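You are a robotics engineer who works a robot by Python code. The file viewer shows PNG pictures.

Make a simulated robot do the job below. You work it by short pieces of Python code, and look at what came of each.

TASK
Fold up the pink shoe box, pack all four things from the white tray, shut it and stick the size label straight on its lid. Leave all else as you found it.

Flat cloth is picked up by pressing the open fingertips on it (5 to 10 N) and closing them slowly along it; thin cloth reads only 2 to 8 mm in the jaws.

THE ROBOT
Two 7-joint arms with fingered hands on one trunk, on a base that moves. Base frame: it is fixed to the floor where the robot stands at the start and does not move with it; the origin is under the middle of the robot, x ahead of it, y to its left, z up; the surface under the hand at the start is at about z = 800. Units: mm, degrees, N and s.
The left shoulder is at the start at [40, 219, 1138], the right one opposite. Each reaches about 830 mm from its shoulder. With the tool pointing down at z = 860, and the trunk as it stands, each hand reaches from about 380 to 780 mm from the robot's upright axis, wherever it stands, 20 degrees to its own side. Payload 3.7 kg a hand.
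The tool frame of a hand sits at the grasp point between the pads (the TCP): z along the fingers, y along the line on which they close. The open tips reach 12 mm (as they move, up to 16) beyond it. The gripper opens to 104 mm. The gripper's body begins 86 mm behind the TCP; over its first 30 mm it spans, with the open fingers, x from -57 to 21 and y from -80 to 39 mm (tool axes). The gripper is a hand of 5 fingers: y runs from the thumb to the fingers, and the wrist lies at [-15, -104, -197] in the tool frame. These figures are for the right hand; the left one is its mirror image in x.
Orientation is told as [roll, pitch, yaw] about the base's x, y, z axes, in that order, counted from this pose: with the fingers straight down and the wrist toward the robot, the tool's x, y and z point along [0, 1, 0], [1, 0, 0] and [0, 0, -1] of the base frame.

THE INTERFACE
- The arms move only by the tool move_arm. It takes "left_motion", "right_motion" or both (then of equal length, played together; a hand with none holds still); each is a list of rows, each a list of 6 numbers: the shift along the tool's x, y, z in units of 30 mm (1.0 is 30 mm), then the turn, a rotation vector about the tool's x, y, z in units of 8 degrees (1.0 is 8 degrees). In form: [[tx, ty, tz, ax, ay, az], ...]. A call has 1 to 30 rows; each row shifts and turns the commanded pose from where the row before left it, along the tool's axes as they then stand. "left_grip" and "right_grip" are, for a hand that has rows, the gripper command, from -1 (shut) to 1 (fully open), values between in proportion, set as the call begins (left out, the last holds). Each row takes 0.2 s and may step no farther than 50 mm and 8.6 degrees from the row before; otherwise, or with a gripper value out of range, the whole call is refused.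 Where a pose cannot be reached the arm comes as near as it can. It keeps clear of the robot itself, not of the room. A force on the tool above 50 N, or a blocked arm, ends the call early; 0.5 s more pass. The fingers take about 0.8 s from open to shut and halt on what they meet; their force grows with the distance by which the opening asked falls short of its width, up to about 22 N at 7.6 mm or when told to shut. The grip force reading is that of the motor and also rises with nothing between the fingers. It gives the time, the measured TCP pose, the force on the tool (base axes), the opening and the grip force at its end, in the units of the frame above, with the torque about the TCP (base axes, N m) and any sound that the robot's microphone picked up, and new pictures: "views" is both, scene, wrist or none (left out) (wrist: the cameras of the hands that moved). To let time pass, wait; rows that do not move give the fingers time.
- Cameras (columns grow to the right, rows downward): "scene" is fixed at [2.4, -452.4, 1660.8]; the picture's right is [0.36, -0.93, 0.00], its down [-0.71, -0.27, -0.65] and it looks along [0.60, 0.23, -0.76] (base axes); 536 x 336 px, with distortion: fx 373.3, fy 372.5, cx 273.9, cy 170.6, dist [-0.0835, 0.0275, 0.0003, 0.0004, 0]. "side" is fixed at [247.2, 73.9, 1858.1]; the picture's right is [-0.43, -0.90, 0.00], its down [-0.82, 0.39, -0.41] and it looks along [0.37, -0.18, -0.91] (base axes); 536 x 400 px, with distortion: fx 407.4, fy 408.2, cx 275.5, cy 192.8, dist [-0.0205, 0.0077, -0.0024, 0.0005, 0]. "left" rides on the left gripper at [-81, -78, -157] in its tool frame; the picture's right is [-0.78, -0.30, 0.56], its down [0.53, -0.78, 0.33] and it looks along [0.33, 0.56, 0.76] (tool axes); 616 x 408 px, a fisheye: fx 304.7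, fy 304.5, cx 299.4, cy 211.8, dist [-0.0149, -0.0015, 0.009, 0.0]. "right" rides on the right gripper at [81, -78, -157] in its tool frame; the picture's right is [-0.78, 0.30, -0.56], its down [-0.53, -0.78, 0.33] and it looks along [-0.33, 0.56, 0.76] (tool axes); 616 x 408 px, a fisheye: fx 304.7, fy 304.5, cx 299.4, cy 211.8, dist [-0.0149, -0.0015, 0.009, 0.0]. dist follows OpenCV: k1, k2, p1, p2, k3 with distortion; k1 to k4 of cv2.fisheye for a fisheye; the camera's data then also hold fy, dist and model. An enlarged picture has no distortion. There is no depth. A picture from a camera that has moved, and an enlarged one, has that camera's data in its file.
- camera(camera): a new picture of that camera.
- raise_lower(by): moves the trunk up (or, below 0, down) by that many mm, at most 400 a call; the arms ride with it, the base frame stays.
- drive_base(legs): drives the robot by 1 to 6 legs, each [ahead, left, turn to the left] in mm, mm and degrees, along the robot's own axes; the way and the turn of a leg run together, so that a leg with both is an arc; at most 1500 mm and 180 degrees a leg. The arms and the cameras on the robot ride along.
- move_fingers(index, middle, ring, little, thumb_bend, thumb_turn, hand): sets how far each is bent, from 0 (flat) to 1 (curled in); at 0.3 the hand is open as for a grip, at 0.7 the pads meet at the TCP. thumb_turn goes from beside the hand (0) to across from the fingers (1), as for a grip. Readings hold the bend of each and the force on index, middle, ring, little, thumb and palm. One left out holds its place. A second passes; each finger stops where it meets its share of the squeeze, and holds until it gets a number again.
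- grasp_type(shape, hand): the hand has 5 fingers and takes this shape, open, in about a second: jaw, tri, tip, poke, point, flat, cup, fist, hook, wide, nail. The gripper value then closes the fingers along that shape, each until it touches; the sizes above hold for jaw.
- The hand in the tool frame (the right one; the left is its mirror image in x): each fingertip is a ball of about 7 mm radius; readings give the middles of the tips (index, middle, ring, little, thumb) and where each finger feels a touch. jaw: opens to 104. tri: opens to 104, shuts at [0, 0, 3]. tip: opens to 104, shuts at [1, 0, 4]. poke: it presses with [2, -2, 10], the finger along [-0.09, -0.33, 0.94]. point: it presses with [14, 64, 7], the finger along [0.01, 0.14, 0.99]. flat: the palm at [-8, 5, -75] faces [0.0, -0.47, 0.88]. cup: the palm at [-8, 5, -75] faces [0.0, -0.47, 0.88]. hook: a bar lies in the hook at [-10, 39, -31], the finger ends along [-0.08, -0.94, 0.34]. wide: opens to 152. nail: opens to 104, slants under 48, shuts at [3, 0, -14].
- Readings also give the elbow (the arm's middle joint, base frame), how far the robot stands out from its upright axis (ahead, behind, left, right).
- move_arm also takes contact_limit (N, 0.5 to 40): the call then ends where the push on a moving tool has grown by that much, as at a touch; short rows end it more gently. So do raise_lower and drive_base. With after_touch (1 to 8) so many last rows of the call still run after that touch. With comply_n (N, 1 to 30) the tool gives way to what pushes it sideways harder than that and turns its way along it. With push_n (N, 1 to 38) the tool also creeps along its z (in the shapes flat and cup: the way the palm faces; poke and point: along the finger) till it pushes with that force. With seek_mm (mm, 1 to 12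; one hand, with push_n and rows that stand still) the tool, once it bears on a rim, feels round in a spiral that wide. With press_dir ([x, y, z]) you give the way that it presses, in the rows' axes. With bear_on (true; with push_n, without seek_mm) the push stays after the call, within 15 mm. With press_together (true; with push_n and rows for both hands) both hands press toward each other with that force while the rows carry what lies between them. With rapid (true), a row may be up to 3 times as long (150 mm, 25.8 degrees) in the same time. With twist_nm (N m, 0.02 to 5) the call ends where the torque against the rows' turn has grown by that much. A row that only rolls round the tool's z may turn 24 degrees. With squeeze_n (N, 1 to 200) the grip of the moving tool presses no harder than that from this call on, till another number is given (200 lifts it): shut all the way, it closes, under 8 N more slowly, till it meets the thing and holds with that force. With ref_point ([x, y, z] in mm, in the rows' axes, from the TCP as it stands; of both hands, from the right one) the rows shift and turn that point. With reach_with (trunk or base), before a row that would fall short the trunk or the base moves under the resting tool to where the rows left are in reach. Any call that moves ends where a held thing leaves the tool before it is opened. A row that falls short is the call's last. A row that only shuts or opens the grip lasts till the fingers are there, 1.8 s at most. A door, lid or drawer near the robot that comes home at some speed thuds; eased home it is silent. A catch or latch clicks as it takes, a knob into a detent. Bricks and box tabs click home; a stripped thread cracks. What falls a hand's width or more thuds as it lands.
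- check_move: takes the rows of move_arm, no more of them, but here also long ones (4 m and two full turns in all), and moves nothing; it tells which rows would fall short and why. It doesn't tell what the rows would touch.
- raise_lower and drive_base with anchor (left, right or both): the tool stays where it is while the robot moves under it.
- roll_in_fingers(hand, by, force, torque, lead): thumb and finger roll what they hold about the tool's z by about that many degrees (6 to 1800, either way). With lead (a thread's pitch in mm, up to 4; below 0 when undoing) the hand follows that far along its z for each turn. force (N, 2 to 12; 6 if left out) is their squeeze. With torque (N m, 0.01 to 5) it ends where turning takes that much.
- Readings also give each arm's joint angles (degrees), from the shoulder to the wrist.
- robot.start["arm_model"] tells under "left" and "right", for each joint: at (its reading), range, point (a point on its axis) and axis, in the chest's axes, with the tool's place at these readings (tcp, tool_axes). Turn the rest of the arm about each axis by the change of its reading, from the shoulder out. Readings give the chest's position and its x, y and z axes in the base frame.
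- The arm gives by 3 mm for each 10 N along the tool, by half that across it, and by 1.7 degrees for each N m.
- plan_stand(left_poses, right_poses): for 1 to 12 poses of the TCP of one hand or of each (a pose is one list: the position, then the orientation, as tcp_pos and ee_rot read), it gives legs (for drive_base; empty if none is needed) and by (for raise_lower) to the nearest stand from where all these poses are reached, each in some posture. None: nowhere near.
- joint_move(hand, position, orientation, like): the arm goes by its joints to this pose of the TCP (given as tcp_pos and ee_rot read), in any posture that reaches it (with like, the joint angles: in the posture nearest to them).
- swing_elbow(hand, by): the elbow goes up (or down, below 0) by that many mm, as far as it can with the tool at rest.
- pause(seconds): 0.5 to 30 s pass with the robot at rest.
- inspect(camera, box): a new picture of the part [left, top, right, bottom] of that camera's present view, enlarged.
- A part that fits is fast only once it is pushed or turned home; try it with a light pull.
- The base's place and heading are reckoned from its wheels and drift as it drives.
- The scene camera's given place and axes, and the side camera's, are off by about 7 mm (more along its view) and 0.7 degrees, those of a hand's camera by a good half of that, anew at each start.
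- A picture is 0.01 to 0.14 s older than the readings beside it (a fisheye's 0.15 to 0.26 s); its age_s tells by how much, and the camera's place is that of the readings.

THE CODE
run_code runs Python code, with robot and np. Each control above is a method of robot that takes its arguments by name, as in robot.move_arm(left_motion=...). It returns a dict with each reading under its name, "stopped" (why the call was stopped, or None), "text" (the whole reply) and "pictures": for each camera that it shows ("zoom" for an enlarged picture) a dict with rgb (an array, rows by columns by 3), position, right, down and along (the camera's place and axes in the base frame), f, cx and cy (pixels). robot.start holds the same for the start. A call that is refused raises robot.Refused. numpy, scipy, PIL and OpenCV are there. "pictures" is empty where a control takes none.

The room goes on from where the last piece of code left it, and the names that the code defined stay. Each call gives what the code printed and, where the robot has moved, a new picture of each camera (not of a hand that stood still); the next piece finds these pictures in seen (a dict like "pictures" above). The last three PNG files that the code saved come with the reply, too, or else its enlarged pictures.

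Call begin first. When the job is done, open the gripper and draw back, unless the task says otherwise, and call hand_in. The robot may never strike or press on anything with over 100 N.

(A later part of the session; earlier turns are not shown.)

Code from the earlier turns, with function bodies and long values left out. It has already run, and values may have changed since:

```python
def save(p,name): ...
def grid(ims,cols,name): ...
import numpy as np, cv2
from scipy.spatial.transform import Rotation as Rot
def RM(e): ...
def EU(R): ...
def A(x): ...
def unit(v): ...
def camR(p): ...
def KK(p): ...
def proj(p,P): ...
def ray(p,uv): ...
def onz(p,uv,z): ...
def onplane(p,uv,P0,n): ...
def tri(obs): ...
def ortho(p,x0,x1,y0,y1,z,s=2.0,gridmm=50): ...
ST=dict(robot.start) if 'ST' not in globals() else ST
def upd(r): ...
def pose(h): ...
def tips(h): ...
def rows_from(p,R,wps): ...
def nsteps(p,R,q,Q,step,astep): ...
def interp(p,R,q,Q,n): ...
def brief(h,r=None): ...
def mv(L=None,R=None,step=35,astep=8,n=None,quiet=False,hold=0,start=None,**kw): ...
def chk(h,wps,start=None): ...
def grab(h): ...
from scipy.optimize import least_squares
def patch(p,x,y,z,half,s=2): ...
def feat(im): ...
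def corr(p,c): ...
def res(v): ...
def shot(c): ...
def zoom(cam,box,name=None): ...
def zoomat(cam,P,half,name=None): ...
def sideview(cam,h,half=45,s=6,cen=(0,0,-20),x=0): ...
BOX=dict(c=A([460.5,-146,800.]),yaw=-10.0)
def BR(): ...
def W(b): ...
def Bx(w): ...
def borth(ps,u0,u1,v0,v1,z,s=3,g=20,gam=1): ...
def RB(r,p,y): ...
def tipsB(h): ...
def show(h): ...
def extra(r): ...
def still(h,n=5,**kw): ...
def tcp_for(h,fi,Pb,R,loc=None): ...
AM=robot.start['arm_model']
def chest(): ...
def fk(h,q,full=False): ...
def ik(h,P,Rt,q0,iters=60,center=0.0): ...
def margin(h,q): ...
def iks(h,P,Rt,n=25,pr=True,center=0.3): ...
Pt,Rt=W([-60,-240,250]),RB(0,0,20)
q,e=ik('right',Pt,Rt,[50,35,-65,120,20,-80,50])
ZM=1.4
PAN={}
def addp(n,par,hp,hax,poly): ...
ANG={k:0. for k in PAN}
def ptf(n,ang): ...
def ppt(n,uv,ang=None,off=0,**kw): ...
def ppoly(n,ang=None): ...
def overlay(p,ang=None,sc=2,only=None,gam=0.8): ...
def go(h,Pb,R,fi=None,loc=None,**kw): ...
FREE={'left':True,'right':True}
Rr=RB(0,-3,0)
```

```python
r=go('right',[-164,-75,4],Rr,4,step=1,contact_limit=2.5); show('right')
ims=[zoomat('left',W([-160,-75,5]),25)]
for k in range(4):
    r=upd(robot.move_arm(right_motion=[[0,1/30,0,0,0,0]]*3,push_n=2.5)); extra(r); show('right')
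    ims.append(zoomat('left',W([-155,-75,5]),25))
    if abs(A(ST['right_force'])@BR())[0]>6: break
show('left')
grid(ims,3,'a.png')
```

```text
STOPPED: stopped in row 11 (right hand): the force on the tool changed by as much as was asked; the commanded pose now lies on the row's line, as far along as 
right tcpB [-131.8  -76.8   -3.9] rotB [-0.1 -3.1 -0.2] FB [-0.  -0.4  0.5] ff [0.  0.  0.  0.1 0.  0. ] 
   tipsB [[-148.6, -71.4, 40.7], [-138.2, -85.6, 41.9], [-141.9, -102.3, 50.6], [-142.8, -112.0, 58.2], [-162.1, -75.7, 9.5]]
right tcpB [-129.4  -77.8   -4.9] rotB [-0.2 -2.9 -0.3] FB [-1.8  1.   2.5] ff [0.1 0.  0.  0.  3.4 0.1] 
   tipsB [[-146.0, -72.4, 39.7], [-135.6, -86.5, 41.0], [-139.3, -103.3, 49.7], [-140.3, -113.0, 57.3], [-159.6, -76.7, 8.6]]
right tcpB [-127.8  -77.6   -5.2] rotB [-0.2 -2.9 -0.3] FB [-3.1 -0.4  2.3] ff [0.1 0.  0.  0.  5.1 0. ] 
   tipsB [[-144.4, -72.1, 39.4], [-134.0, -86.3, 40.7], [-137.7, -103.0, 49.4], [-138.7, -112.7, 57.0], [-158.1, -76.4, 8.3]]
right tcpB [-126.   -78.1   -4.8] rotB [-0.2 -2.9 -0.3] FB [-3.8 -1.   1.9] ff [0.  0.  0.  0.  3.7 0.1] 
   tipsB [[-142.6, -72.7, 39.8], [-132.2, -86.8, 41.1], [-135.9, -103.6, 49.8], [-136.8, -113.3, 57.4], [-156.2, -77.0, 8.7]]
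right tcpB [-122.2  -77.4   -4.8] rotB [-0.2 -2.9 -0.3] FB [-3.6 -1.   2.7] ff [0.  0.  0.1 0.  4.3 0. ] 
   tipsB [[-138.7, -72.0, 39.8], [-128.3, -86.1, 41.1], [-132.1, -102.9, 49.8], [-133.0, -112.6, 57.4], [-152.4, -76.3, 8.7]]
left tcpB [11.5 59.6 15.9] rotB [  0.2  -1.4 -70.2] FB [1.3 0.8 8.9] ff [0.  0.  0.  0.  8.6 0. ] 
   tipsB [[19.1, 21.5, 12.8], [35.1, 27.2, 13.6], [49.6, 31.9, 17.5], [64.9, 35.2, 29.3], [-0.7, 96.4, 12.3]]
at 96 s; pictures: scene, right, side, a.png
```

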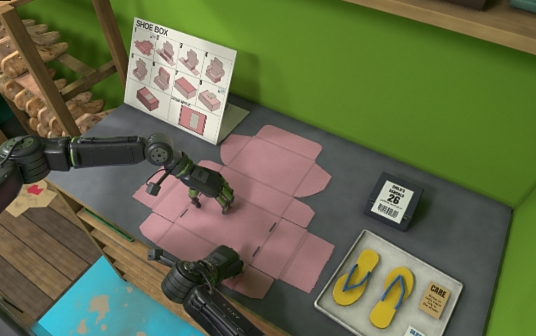

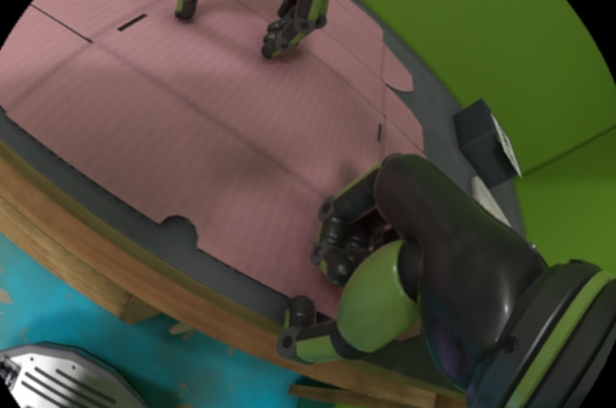

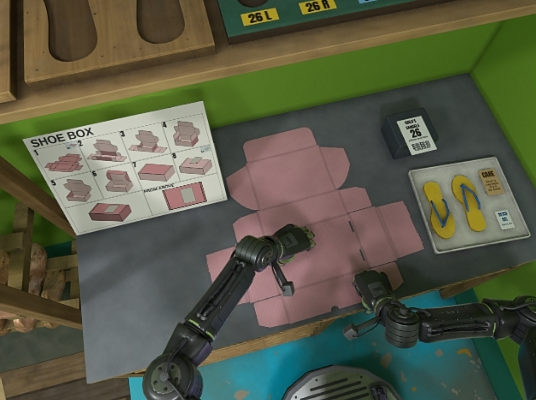

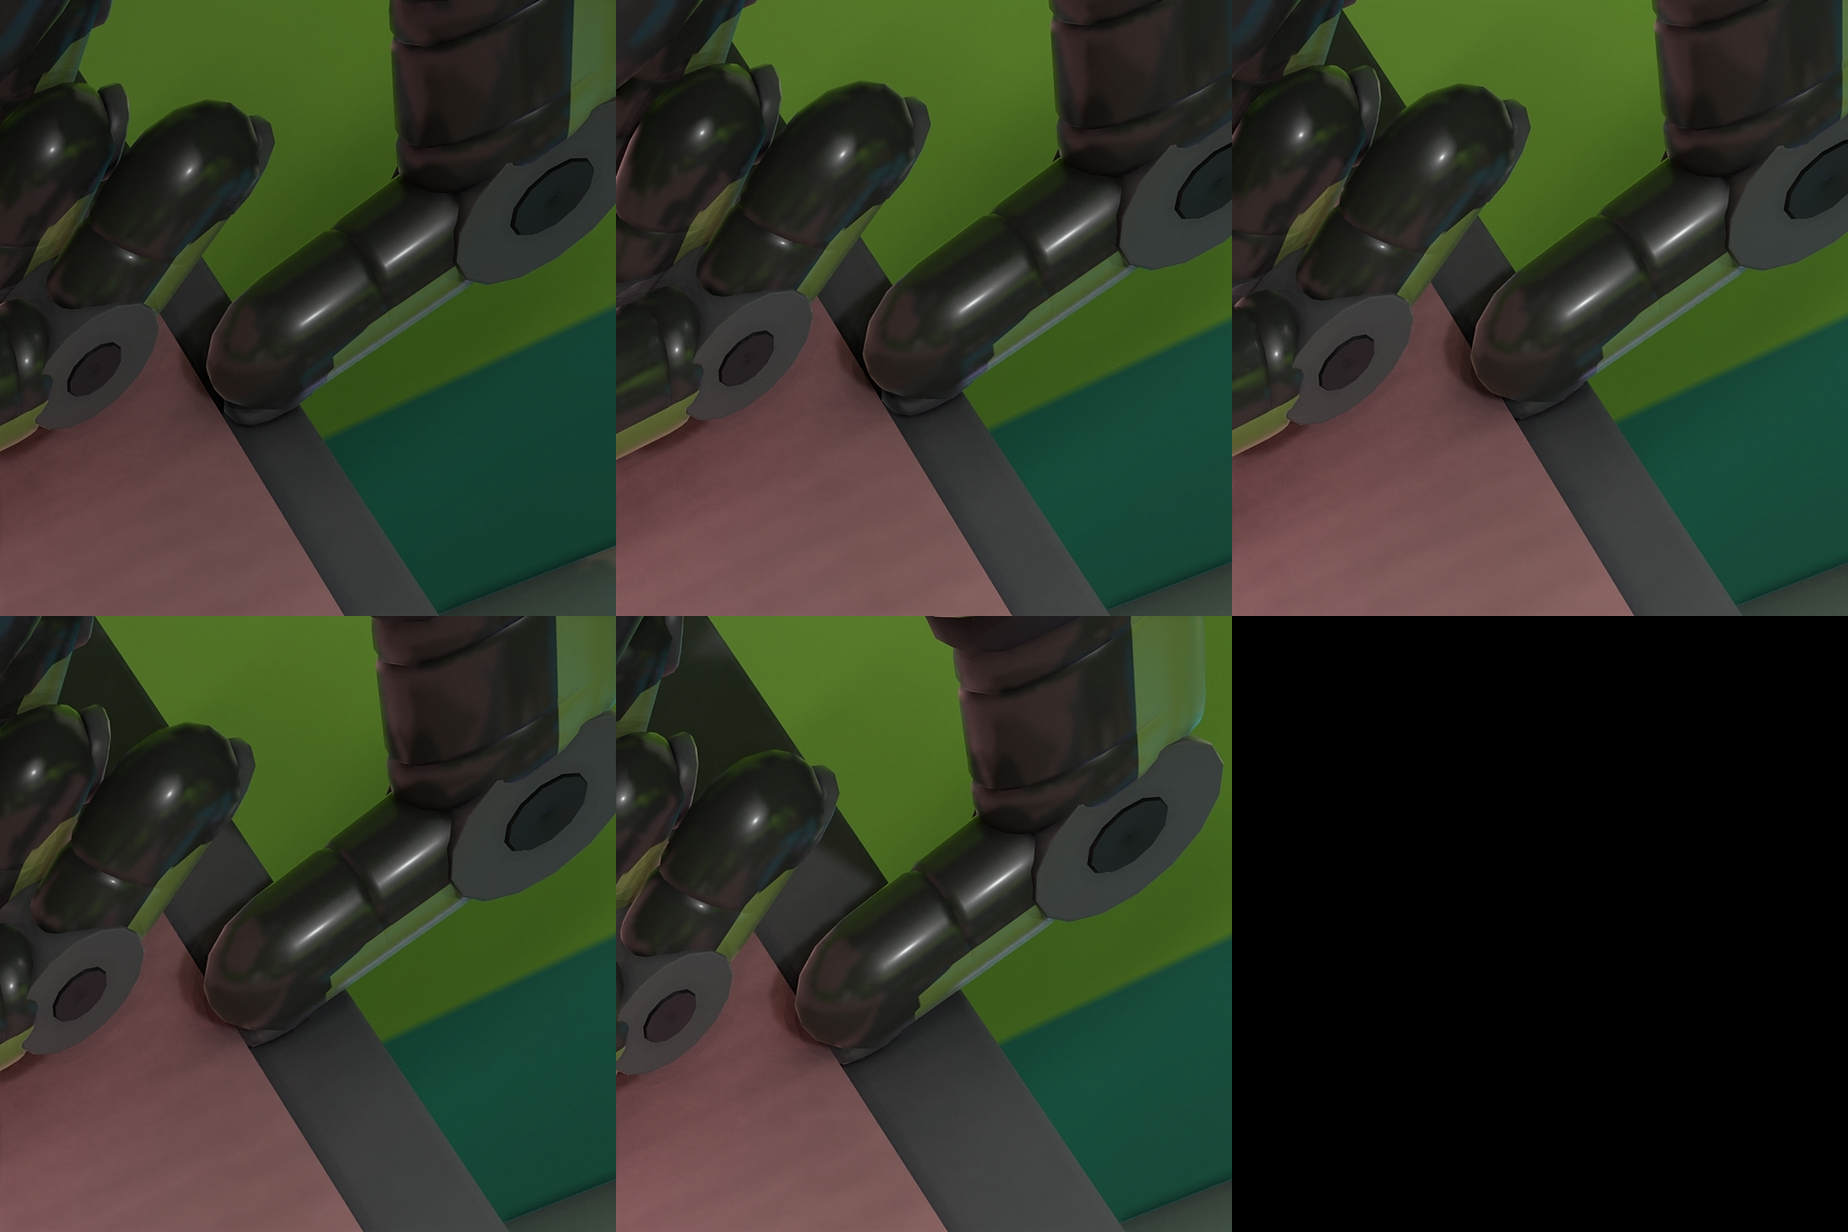

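```python
ims=[zoomat('right',tips('right')[4]+[0,0,-5],18)]
t0=tipsB('right')[4]
for d in ([0.5,0,4],[1.5,0,10]):
    go('right',t0+d,Rr,4,step=1.5); show('right')
    ims.append(zoomat('right',tips('right')[4]+[0,0,-5],18)); ims.append(zoomat('left',W([-150,-75,10]),25))
grid(ims,3,'a.png')
```

```text
right tcpB [-120.4  -76.8   -2.4] rotB [ 0.1 -3.3  0.4] FB [-1.8 -1.   0.5] ff [0.  0.1 0.  0.  2.5 0. ] 
   tipsB [[-137.4, -71.8, 42.1], [-126.8, -85.8, 43.4], [-130.4, -102.7, 52.0], [-131.3, -112.4, 59.5], [-151.9, -75.9, 11.1]]
right tcpB [-118.1  -76.9    6.3] rotB [ 0.2 -2.9 -0. ] FB [-0.1 -0.2 -0.1] ff [0.  0.1 0.  0.  0.1 0.1] 
   tipsB [[-134.7, -71.9, 50.9], [-124.2, -86.0, 52.1], [-127.9, -102.8, 60.7], [-128.7, -112.5, 68.2], [-149.1, -75.7, 19.4]]
at 98 s; pictures: scene, right, side, a.png
```

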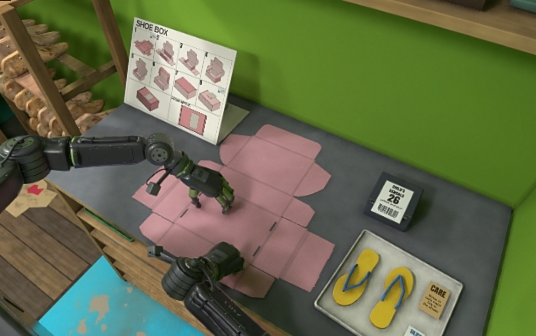

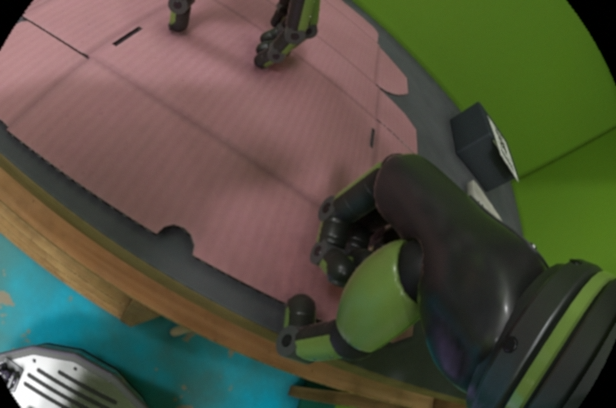

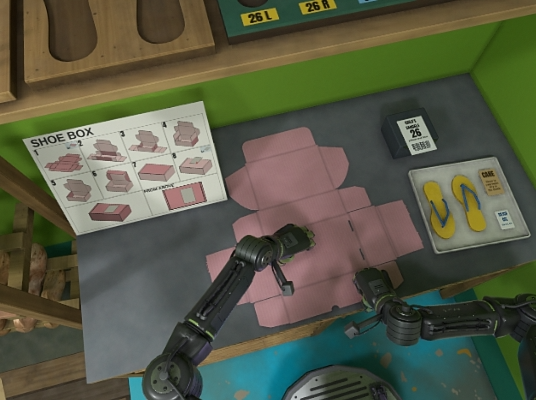

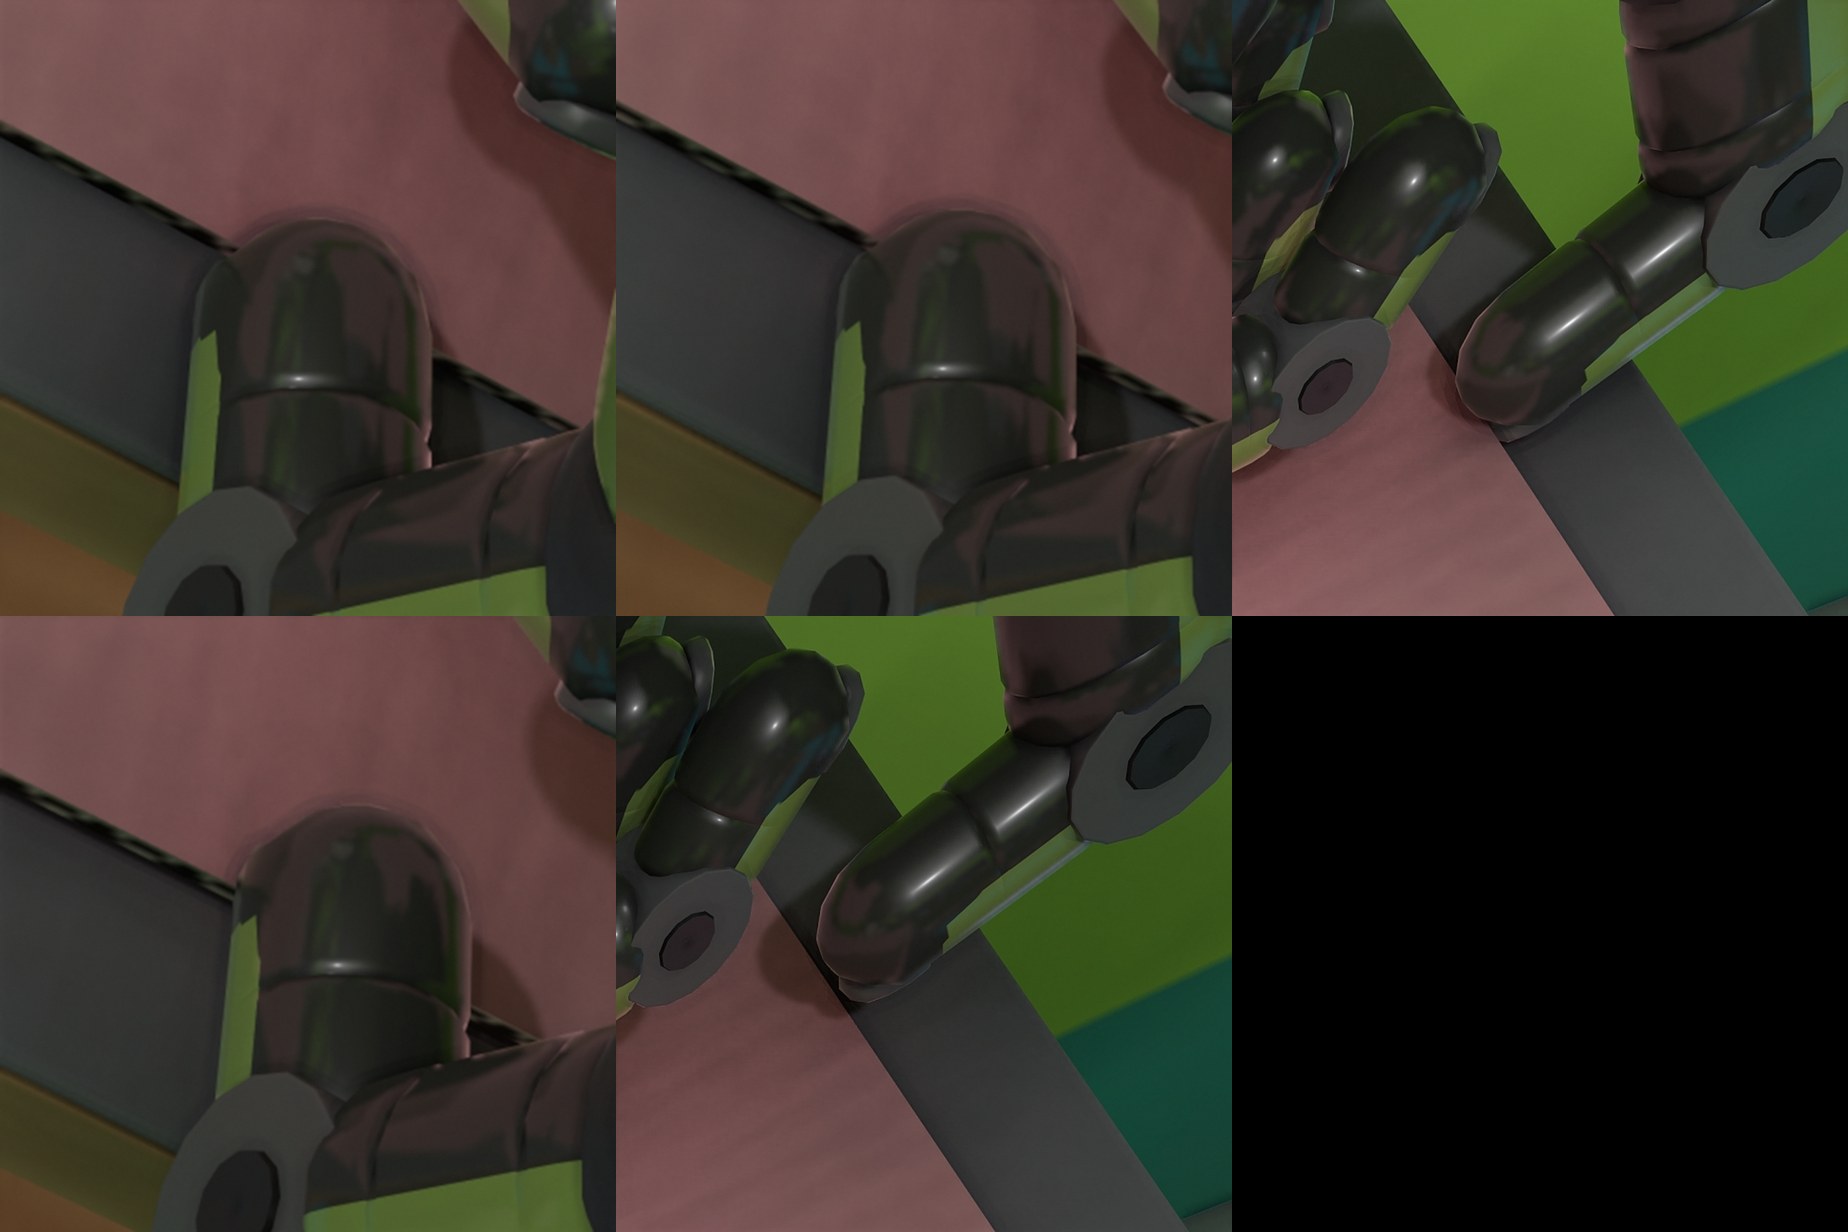

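```python
go('right',[-175,-90,60],Rr,4)
BOX0=dict(c=BOX['c'].copy(),yaw=BOX['yaw'])
def slots(ps,rng=14,thr=0.55,setbox=True):
    out=[]
    tm=np.ones((2*44,2*10),np.float32); tm[11:77,5:15]=0; tm=cv2.GaussianBlur(tm,(0,0),1.2)
    for p in ps:
        for u in(-41.5,41.5):
            for v in(-116.6,116.6):
                im=borth(p,u-22-rng,u+22+rng,v-5-rng,v+5+rng,1.3,2,0)[...,0].astype(np.float32)
                if im.min()==0: continue
                m=cv2.matchTemplate(im,tm,cv2.TM_CCOEFF_NORMED); _,mx,_,(c,r_)=cv2.minMaxLoc(m)
                if mx>thr: out.append((u,v,u+rng-r_/2+0.25,v+rng-c/2+0.25,mx))
    o=A(out); 
    if len(o)<2: print('slots: too few',o); return
    def f(x):
        c,s=np.cos(np.radians(x[2])),np.sin(np.radians(x[2])); return np.r_[c*o[:,0]-s*o[:,1]+x[0]-o[:,2],s*o[:,0]+c*o[:,1]+x[1]-o[:,3]]
    s=least_squares(f,[0,0,0],loss='soft_l1'); print('slots n',len(o),'shift',s.x.round(2).tolist(),'res',abs(s.fun).round(1))
    if setbox: BOX['c']=W([s.x[0],s.x[1],0]); BOX['yaw']+=s.x[2]; print(BOX)
slots([shot('left'),shot('right')])
save(overlay(zoom('side',[190,110,450,340]),sc=2),'a.png')
def balance(h,F=9,tries=5):
    for k in range(tries):
        still(h,4,push_n=F,bear_on=True); ff=A(ST[h+'_finger forces']); a,b=ff[:4].sum(),ff[4]; print('  fingers %.1f thumb %.1f'%(a,b),end=';')
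        if min(a,b)>0.3*F: break
        d=(b-a)/(a+b+1e-6)*(1.0 if min(a,b)<0.5 else 0.5)
        r=upd(robot.move_arm(**{h+'_motion':[[0,0,0,d/8/2,0,0]]*2+[[0]*6]*2},push_n=F,bear_on=True)); extra(r)
    print()
balance('left'); show('left')
```

```text
slots n 7 shift [6.38, 2.46, 1.71] res [0.4 0.2 0.9 0.9 0.1 0.7 1.6 1.  0.1 1.  0.1 1.  0.1 0.5]
{'c': array([ 467.2, -149.1,  800. ]), 'yaw': np.float64(-8.591734816996796)}
  fingers 0.2 thumb 10.9;  fingers 0.0 thumb 8.4;  fingers 3.9 thumb 5.7;
left tcpB [ 6.4 54.5 14.4] rotB [  0.2  -0.5 -71.8] FB [0.7 0.8 9.7] ff [0.1 3.6 0.1 0.1 5.7 0. ] 
   tipsB [[12.9, 16.3, 10.7], [28.3, 21.2, 10.1], [43.7, 25.8, 15.4], [59.1, 28.5, 27.1], [-5.9, 92.3, 11.2]]
at 105 s; pictures: scene, right, side, a.png
```

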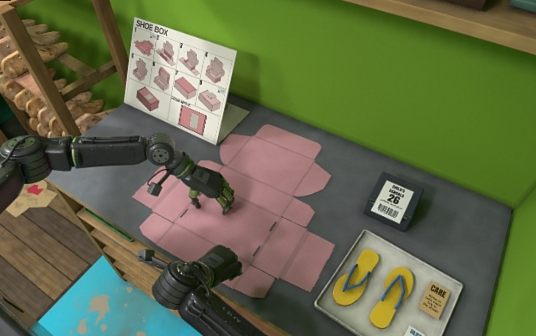

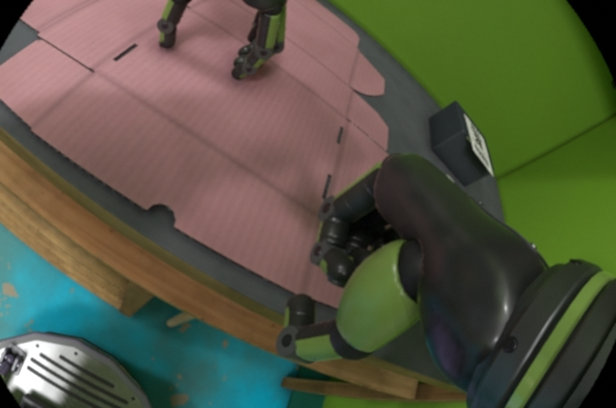

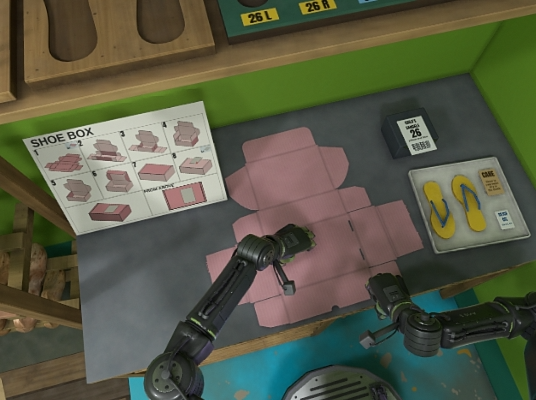

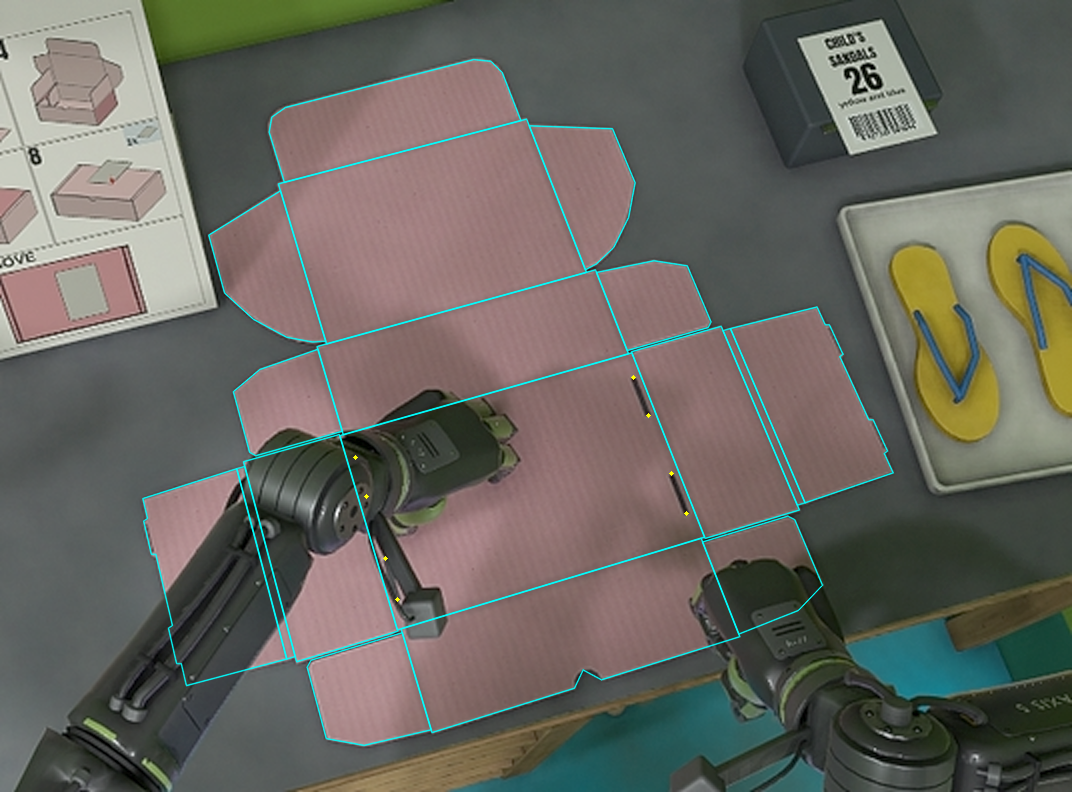

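```python
def drag(h,du,dv,dyaw,F=9,step=4):
    """move the box (box axes) by the holding hand"""
    p,R=pose(h); Rz=Rot.from_euler('z',dyaw,degrees=True).as_matrix(); c2=W([du,dv,0])
    q=c2+Rz@(p-BOX['c']); r=mv(**{h[0].upper():(q,Rz@R)},step=step,astep=2,push_n=F,bear_on=True,quiet=True,hold=2)
    BOX['c']=c2; BOX['yaw']+=dyaw; return r
go('right',[-185,-110,100],Rr,4)
drag('left',-38,-3,-1.7); show('left')
slots([shot('left'),shot('right')])
save(overlay(zoom('side',[190,110,450,340]),sc=2),'a.png')
```

```text
left tcpB [ 8.6 57.  15.2] rotB [  0.5  -0.4 -71.7] FB [3.9 0.7 8.2] ff [0.  2.6 0.  0.  6.  0. ] 
   tipsB [[15.3, 18.9, 11.4], [31.8, 24.0, 10.9], [46.0, 28.3, 16.3], [61.3, 31.0, 28.1], [-3.3, 94.8, 12.1]]
slots: too few [[ 41.5 116.6  27.8 127.8   0.7]]
at 109 s; pictures: scene, right, left, side, a.png
```

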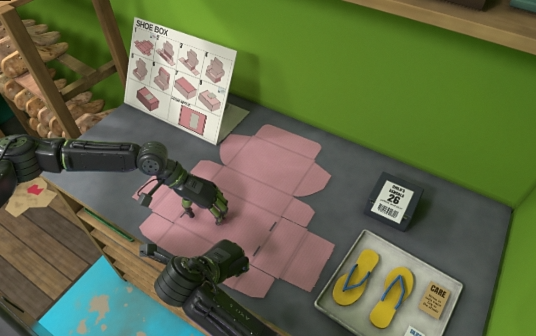

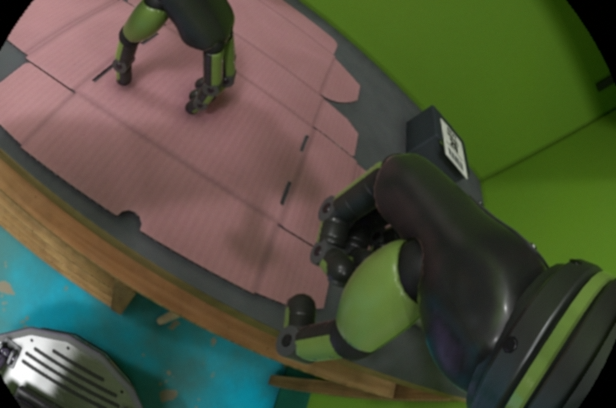

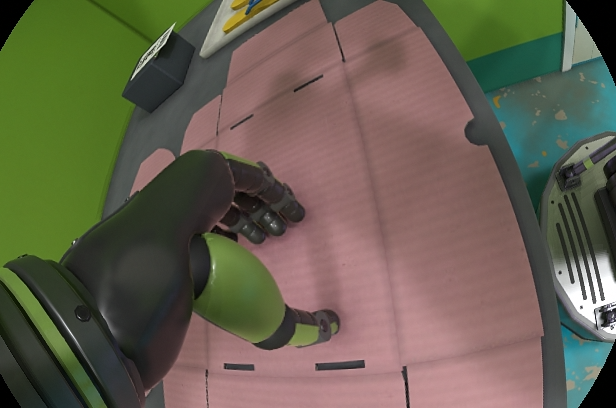

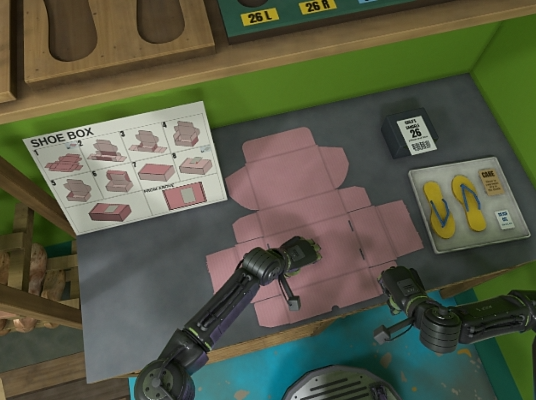

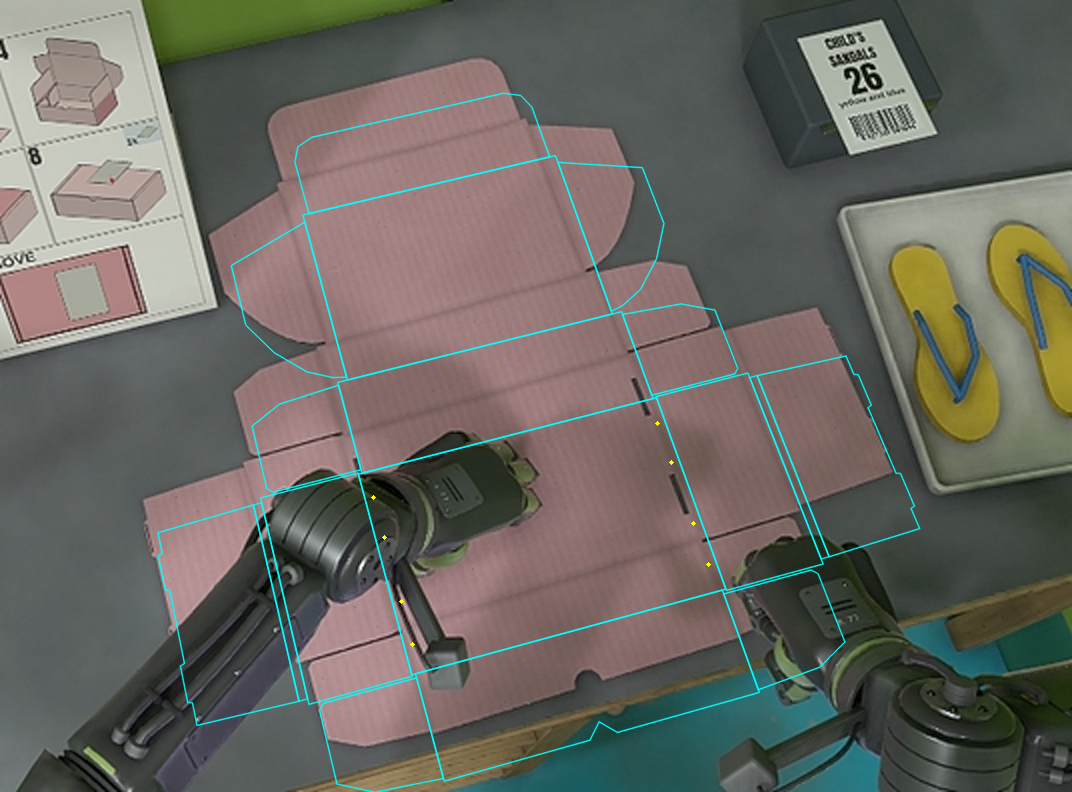

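```python
BOX=dict(c=A([467.2,-149.1,800.]),yaw=-8.59)
def up(h,dz=30,step=15):
    p,R=pose(h); return go(h,Bx(p+[0,0,dz]),R,step=step)
up('left',15)
go('left',[15,45,22],RB(0,0,-75),step=20); go('left',[15,45,17],RB(0,0,-75))
balance('left',14); show('left')
slots([shot('left'),shot('right')])
Rr=RB(0,-3,0)
go('right',[-167,-50,40],Rr,4); go('right',[-167,-50,14],Rr,4,step=15); go('right',[-167,-50,12],Rr,4)
still('right',5,push_n=2.5); show('right')
for k in range(6):
    r=upd(robot.move_arm(right_motion=[[0,1/30,0,0,0,0]]*2,push_n=2.5)); extra(r); f=A(ST['right_force'])@BR(); print(tipsB('right')[4],f)
    if f[0]<-4.5 or tipsB('right')[4][0]>-157: break
zoomat('left',W([-155,-50,5]),25,'a.png'); show('left')
```

```text
fingers 10.7 thumb 4.2;  fingers 8.1 thumb 7.3;
left tcpB [15.8 44.8 15.5] rotB [  0.4  -0.4 -74.6] FB [-2.2  1.5 15.8] ff [2.5 5.6 0.  0.  7.3 0. ] 
   tipsB [[20.3, 5.1, 11.4], [37.3, 10.6, 11.2], [51.7, 14.2, 16.6], [67.1, 16.2, 28.3], [5.5, 83.1, 11.9]]
slots n 5 shift [-0.58, -0.91, 0.11] res [0.6 2.1 0.9 0.1 1.4 0.2 0.1 0.2 0.8 0.1]
{'c': array([ 466.5, -149.9,  800. ]), 'yaw': np.float64(-8.480217473977099)}
right tcpB [-135.1  -52.1   -5.4] rotB [ 0.4 -3.1 -0.3] FB [-1.3 -0.3  3.9] ff [0.1 0.  0.  0.  4.3 0. ] 
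   tipsB [[-151.8, -47.1, 39.2], [-141.4, -61.3, 40.4], [-145.2, -78.1, 48.9], [-146.1, -87.9, 56.4], [-166.1, -50.8, 7.5]]
[-164.9  -49.8    8.1] [-0.6  0.   2.1]
[-162.7  -50.7    8.1] [-0.7 -0.8  1.3]
[-160.2  -49.9    7.5] [-2.4 -0.5  1.8]
[-159.5  -50.3    9. ] [-4.1  0.1  2.9]
[-158.7  -48.8    9.3] [-5.8 -0.5  4.7]
left tcpB [17.1 44.9 16.3] rotB [  0.6  -0.2 -74.8] FB [ 0.1  1.1 13.4] ff [0.  8.  0.  0.  5.7 0.1] 
   tipsB [[21.6, 7.1, 13.5], [37.8, 10.8, 12.7], [52.9, 14.2, 17.3], [68.3, 16.1, 29.1], [7.0, 82.6, 12.4]]
at 124 s; pictures: scene, right, left, side, a.png
```

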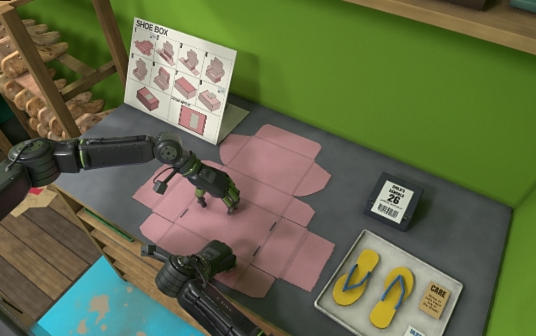

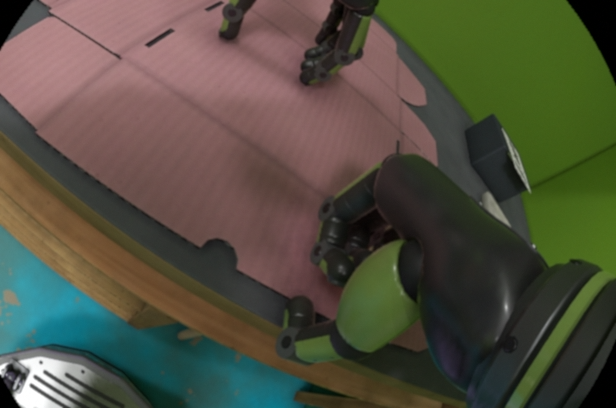

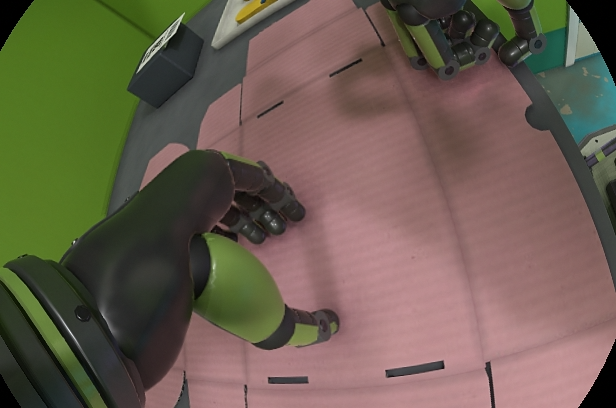

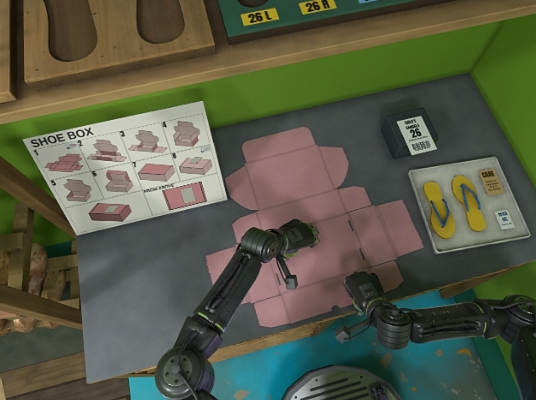

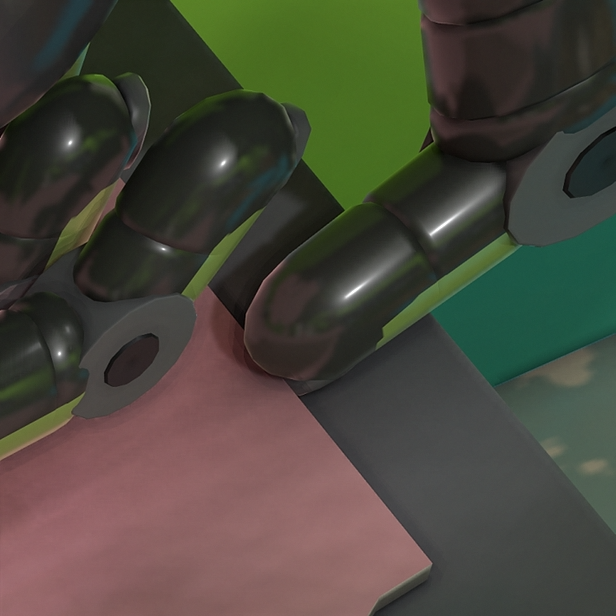

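```python
def stepB(h,d,n=3,**kw):
    """shift by d (box axes) from the commanded pose"""
    p,R=pose(h); dl=R.T@(BR()@A(d))/30/n
    r=upd(robot.move_arm(**{h+'_motion':[[float(x) for x in dl]+[0.,0.,0.]]*n},**kw)); extra(r); return r
def dirT(h,d): return [float(x) for x in pose(h)[1].T@(BR()@unit(d))]
def FB(h): return A(ST[h+'_force'])@BR()
ims=[]
try:
    for k in range(3):
        stepB('right',[0,0,6],4,push_n=4,press_dir=dirT('right',[1,0,0])); print(tipsB('right')[4],FB('right'))
        ims.append(zoomat('left',tips('right')[4],30))
except robot.Refused as ex: print(ex)
if ims: grid(ims,3,'a.png')
```

```text
[-157.8  -49.2   11.7] [-3.1  0.4 -1.1]
[-154.6  -50.6   21.3] [ 1.   0.3 -0.2]
[-150.8  -50.5   27.1] [-0.5 -0.1 -0.2]
at 128 s; pictures: scene, right, side, a.png
```

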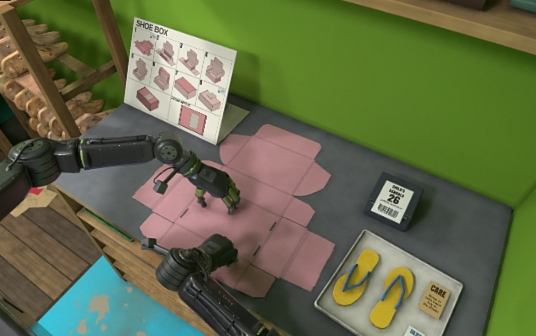

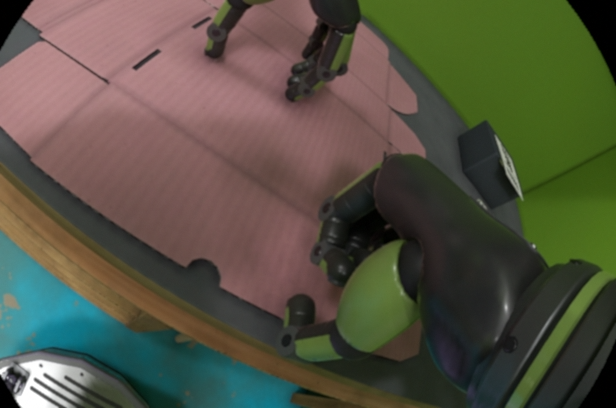

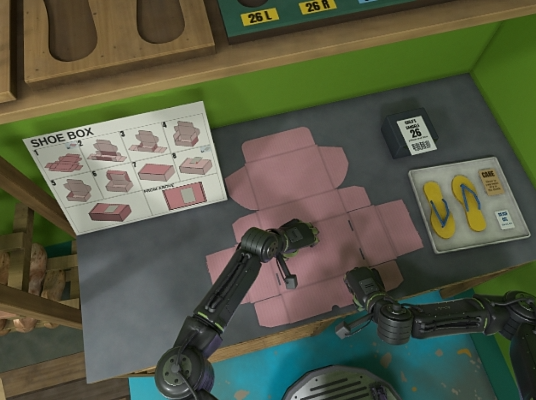

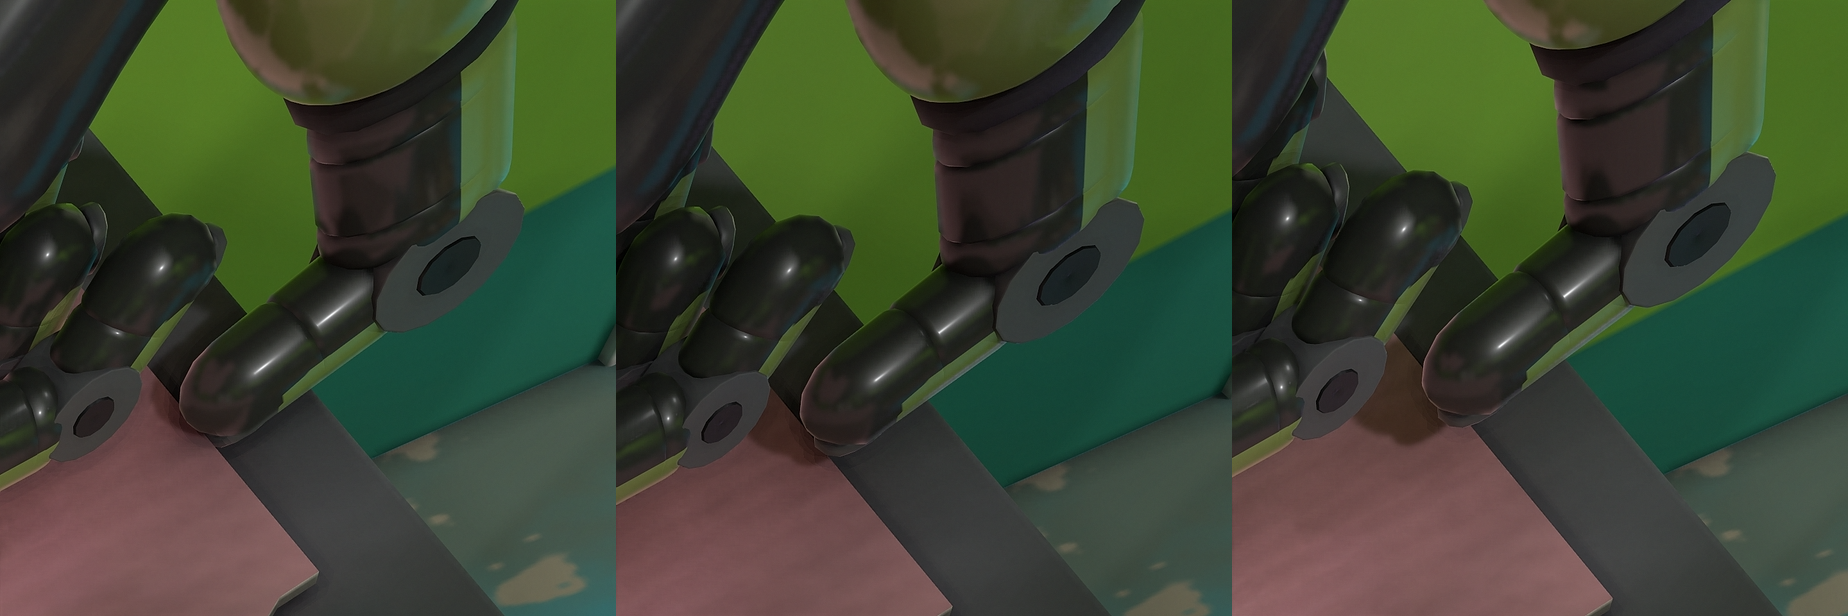

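```python
zoomat('right',W([-156,10,2]),40,'b.png')
go('right',[-190,-130,110],Rr,4)
up('left',50)
r=upd(robot.grasp_type(shape='wide',hand='left')); print(r['left_fingertips'],r['left_opening'])
r=still('left',4,left_grip=1); print(r['left_fingertips'],r['left_opening'])
go('left',[20,50,30],RB(0,0,-75),step=20)
save(sideview('right','left',120,4,cen=(0,0,-60)),'a.png'); show('left')
```

```text
[[-5.5, 81.6, -14.1], [10.8, 80.1, -12.2], [27.2, 78.2, -12.7], [45.0, 74.5, -32.8], [0.9, -82.8, -13.3]] 149.9
[[-5.5, 81.6, -14.1], [11.3, 83.0, -12.9], [28.3, 84.0, -17.3], [46.0, 78.2, -37.9], [0.3, -82.9, -14.5]] 151.3
cam in tool [-281.1   26.6 -212.6]
left tcpB [20.4 47.7 29.3] rotB [  0.1  -0.2 -75.2] FB [0.1 0.2 0.3] ff [0.  0.  0.  0.1 0.1 0. ] 
   tipsB [[35.9, -32.5, 43.7], [52.5, -29.6, 42.5], [69.1, -26.2, 46.9], [84.7, -16.0, 67.6], [-0.5, 128.0, 43.5]]
at 133 s; pictures: scene, right, left, side, b.png, a.png
```

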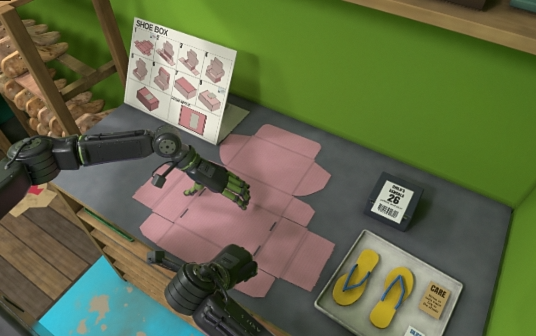

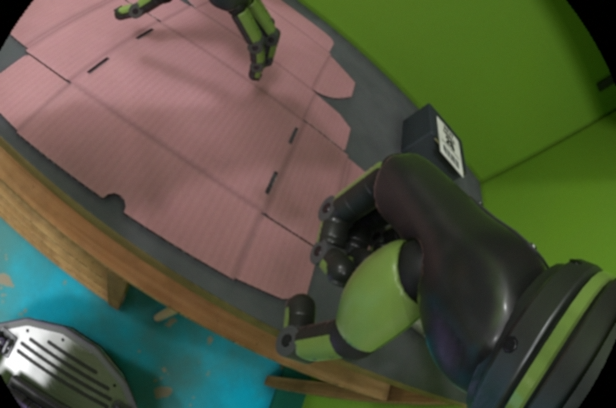

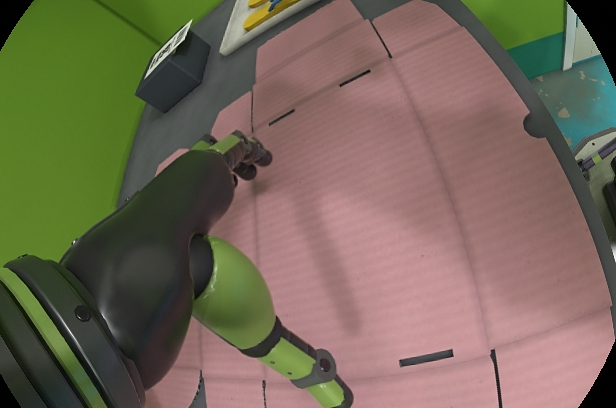

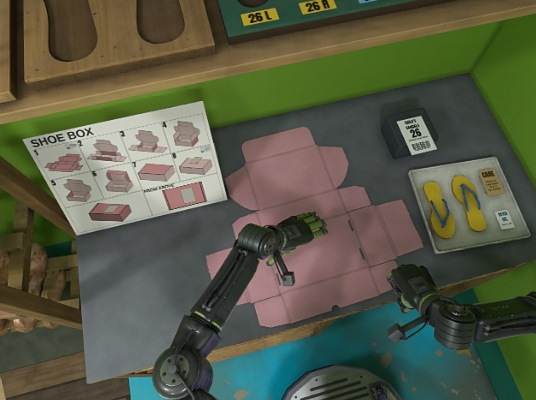

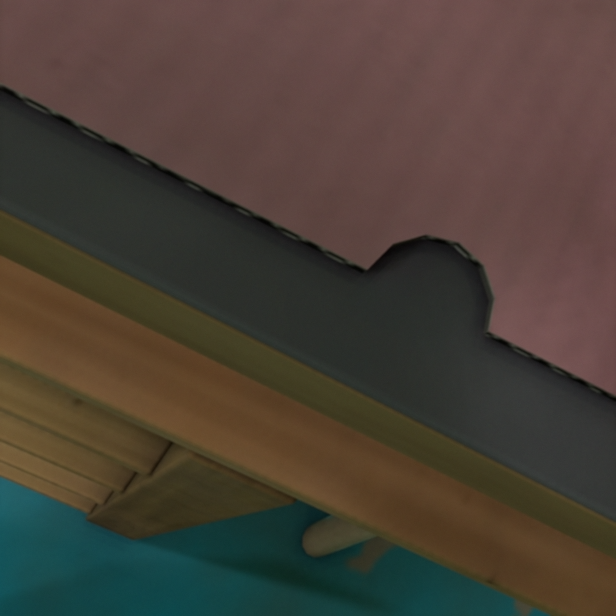

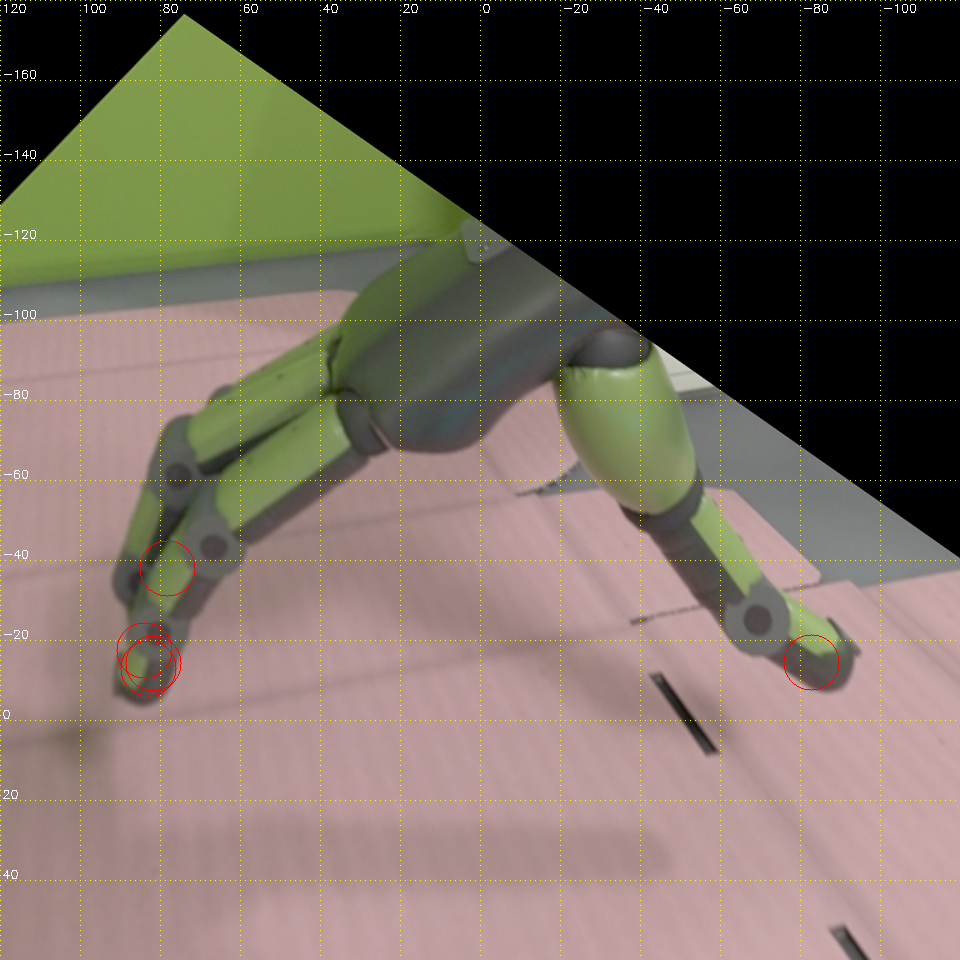

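```python
go('left',[15,25,5],RB(0,0,-75),step=10); go('left',[15,25,0],RB(0,0,-75))
balance('left',7); show('left')
BOXs=dict(BOX)
drag('left',-12,-1,-0.6,F=7); show('left')
slots([shot('left'),shot('right')])
```

```text
fingers 4.7 thumb 0.6;  fingers 5.0 thumb 2.2;
left tcpB [13.9 24.2 -4.8] rotB [  0.2  -0.7 -74.7] FB [-1.7  1.   7.8] ff [0.  5.  0.  0.  2.2 0. ] 
   tipsB [[30.0, -55.8, 10.3], [46.6, -53.7, 10.6], [63.2, -49.2, 13.6], [78.6, -38.7, 34.2], [-8.9, 105.3, 9.3]]
left tcpB [17.3 23.3 -5.7] rotB [  0.1  -1.  -74.4] FB [2.9 1.  7.3] ff [0.  4.2 0.  0.1 3.1 0. ] 
   tipsB [[33.8, -56.5, 9.8], [50.0, -53.2, 8.5], [67.0, -49.7, 13.1], [82.3, -39.0, 33.6], [-6.0, 104.3, 7.9]]
slots n 6 shift [12.86, 1.54, 0.7] res [0.  0.  0.  0.2 0.  0.3 1.3 1.3 0.2 0.2 0.7 0.7]
{'c': array([ 467.4, -149.6,  800. ]), 'yaw': np.float64(-8.38139491278859)}
at 140 s; pictures: scene, left, side
```

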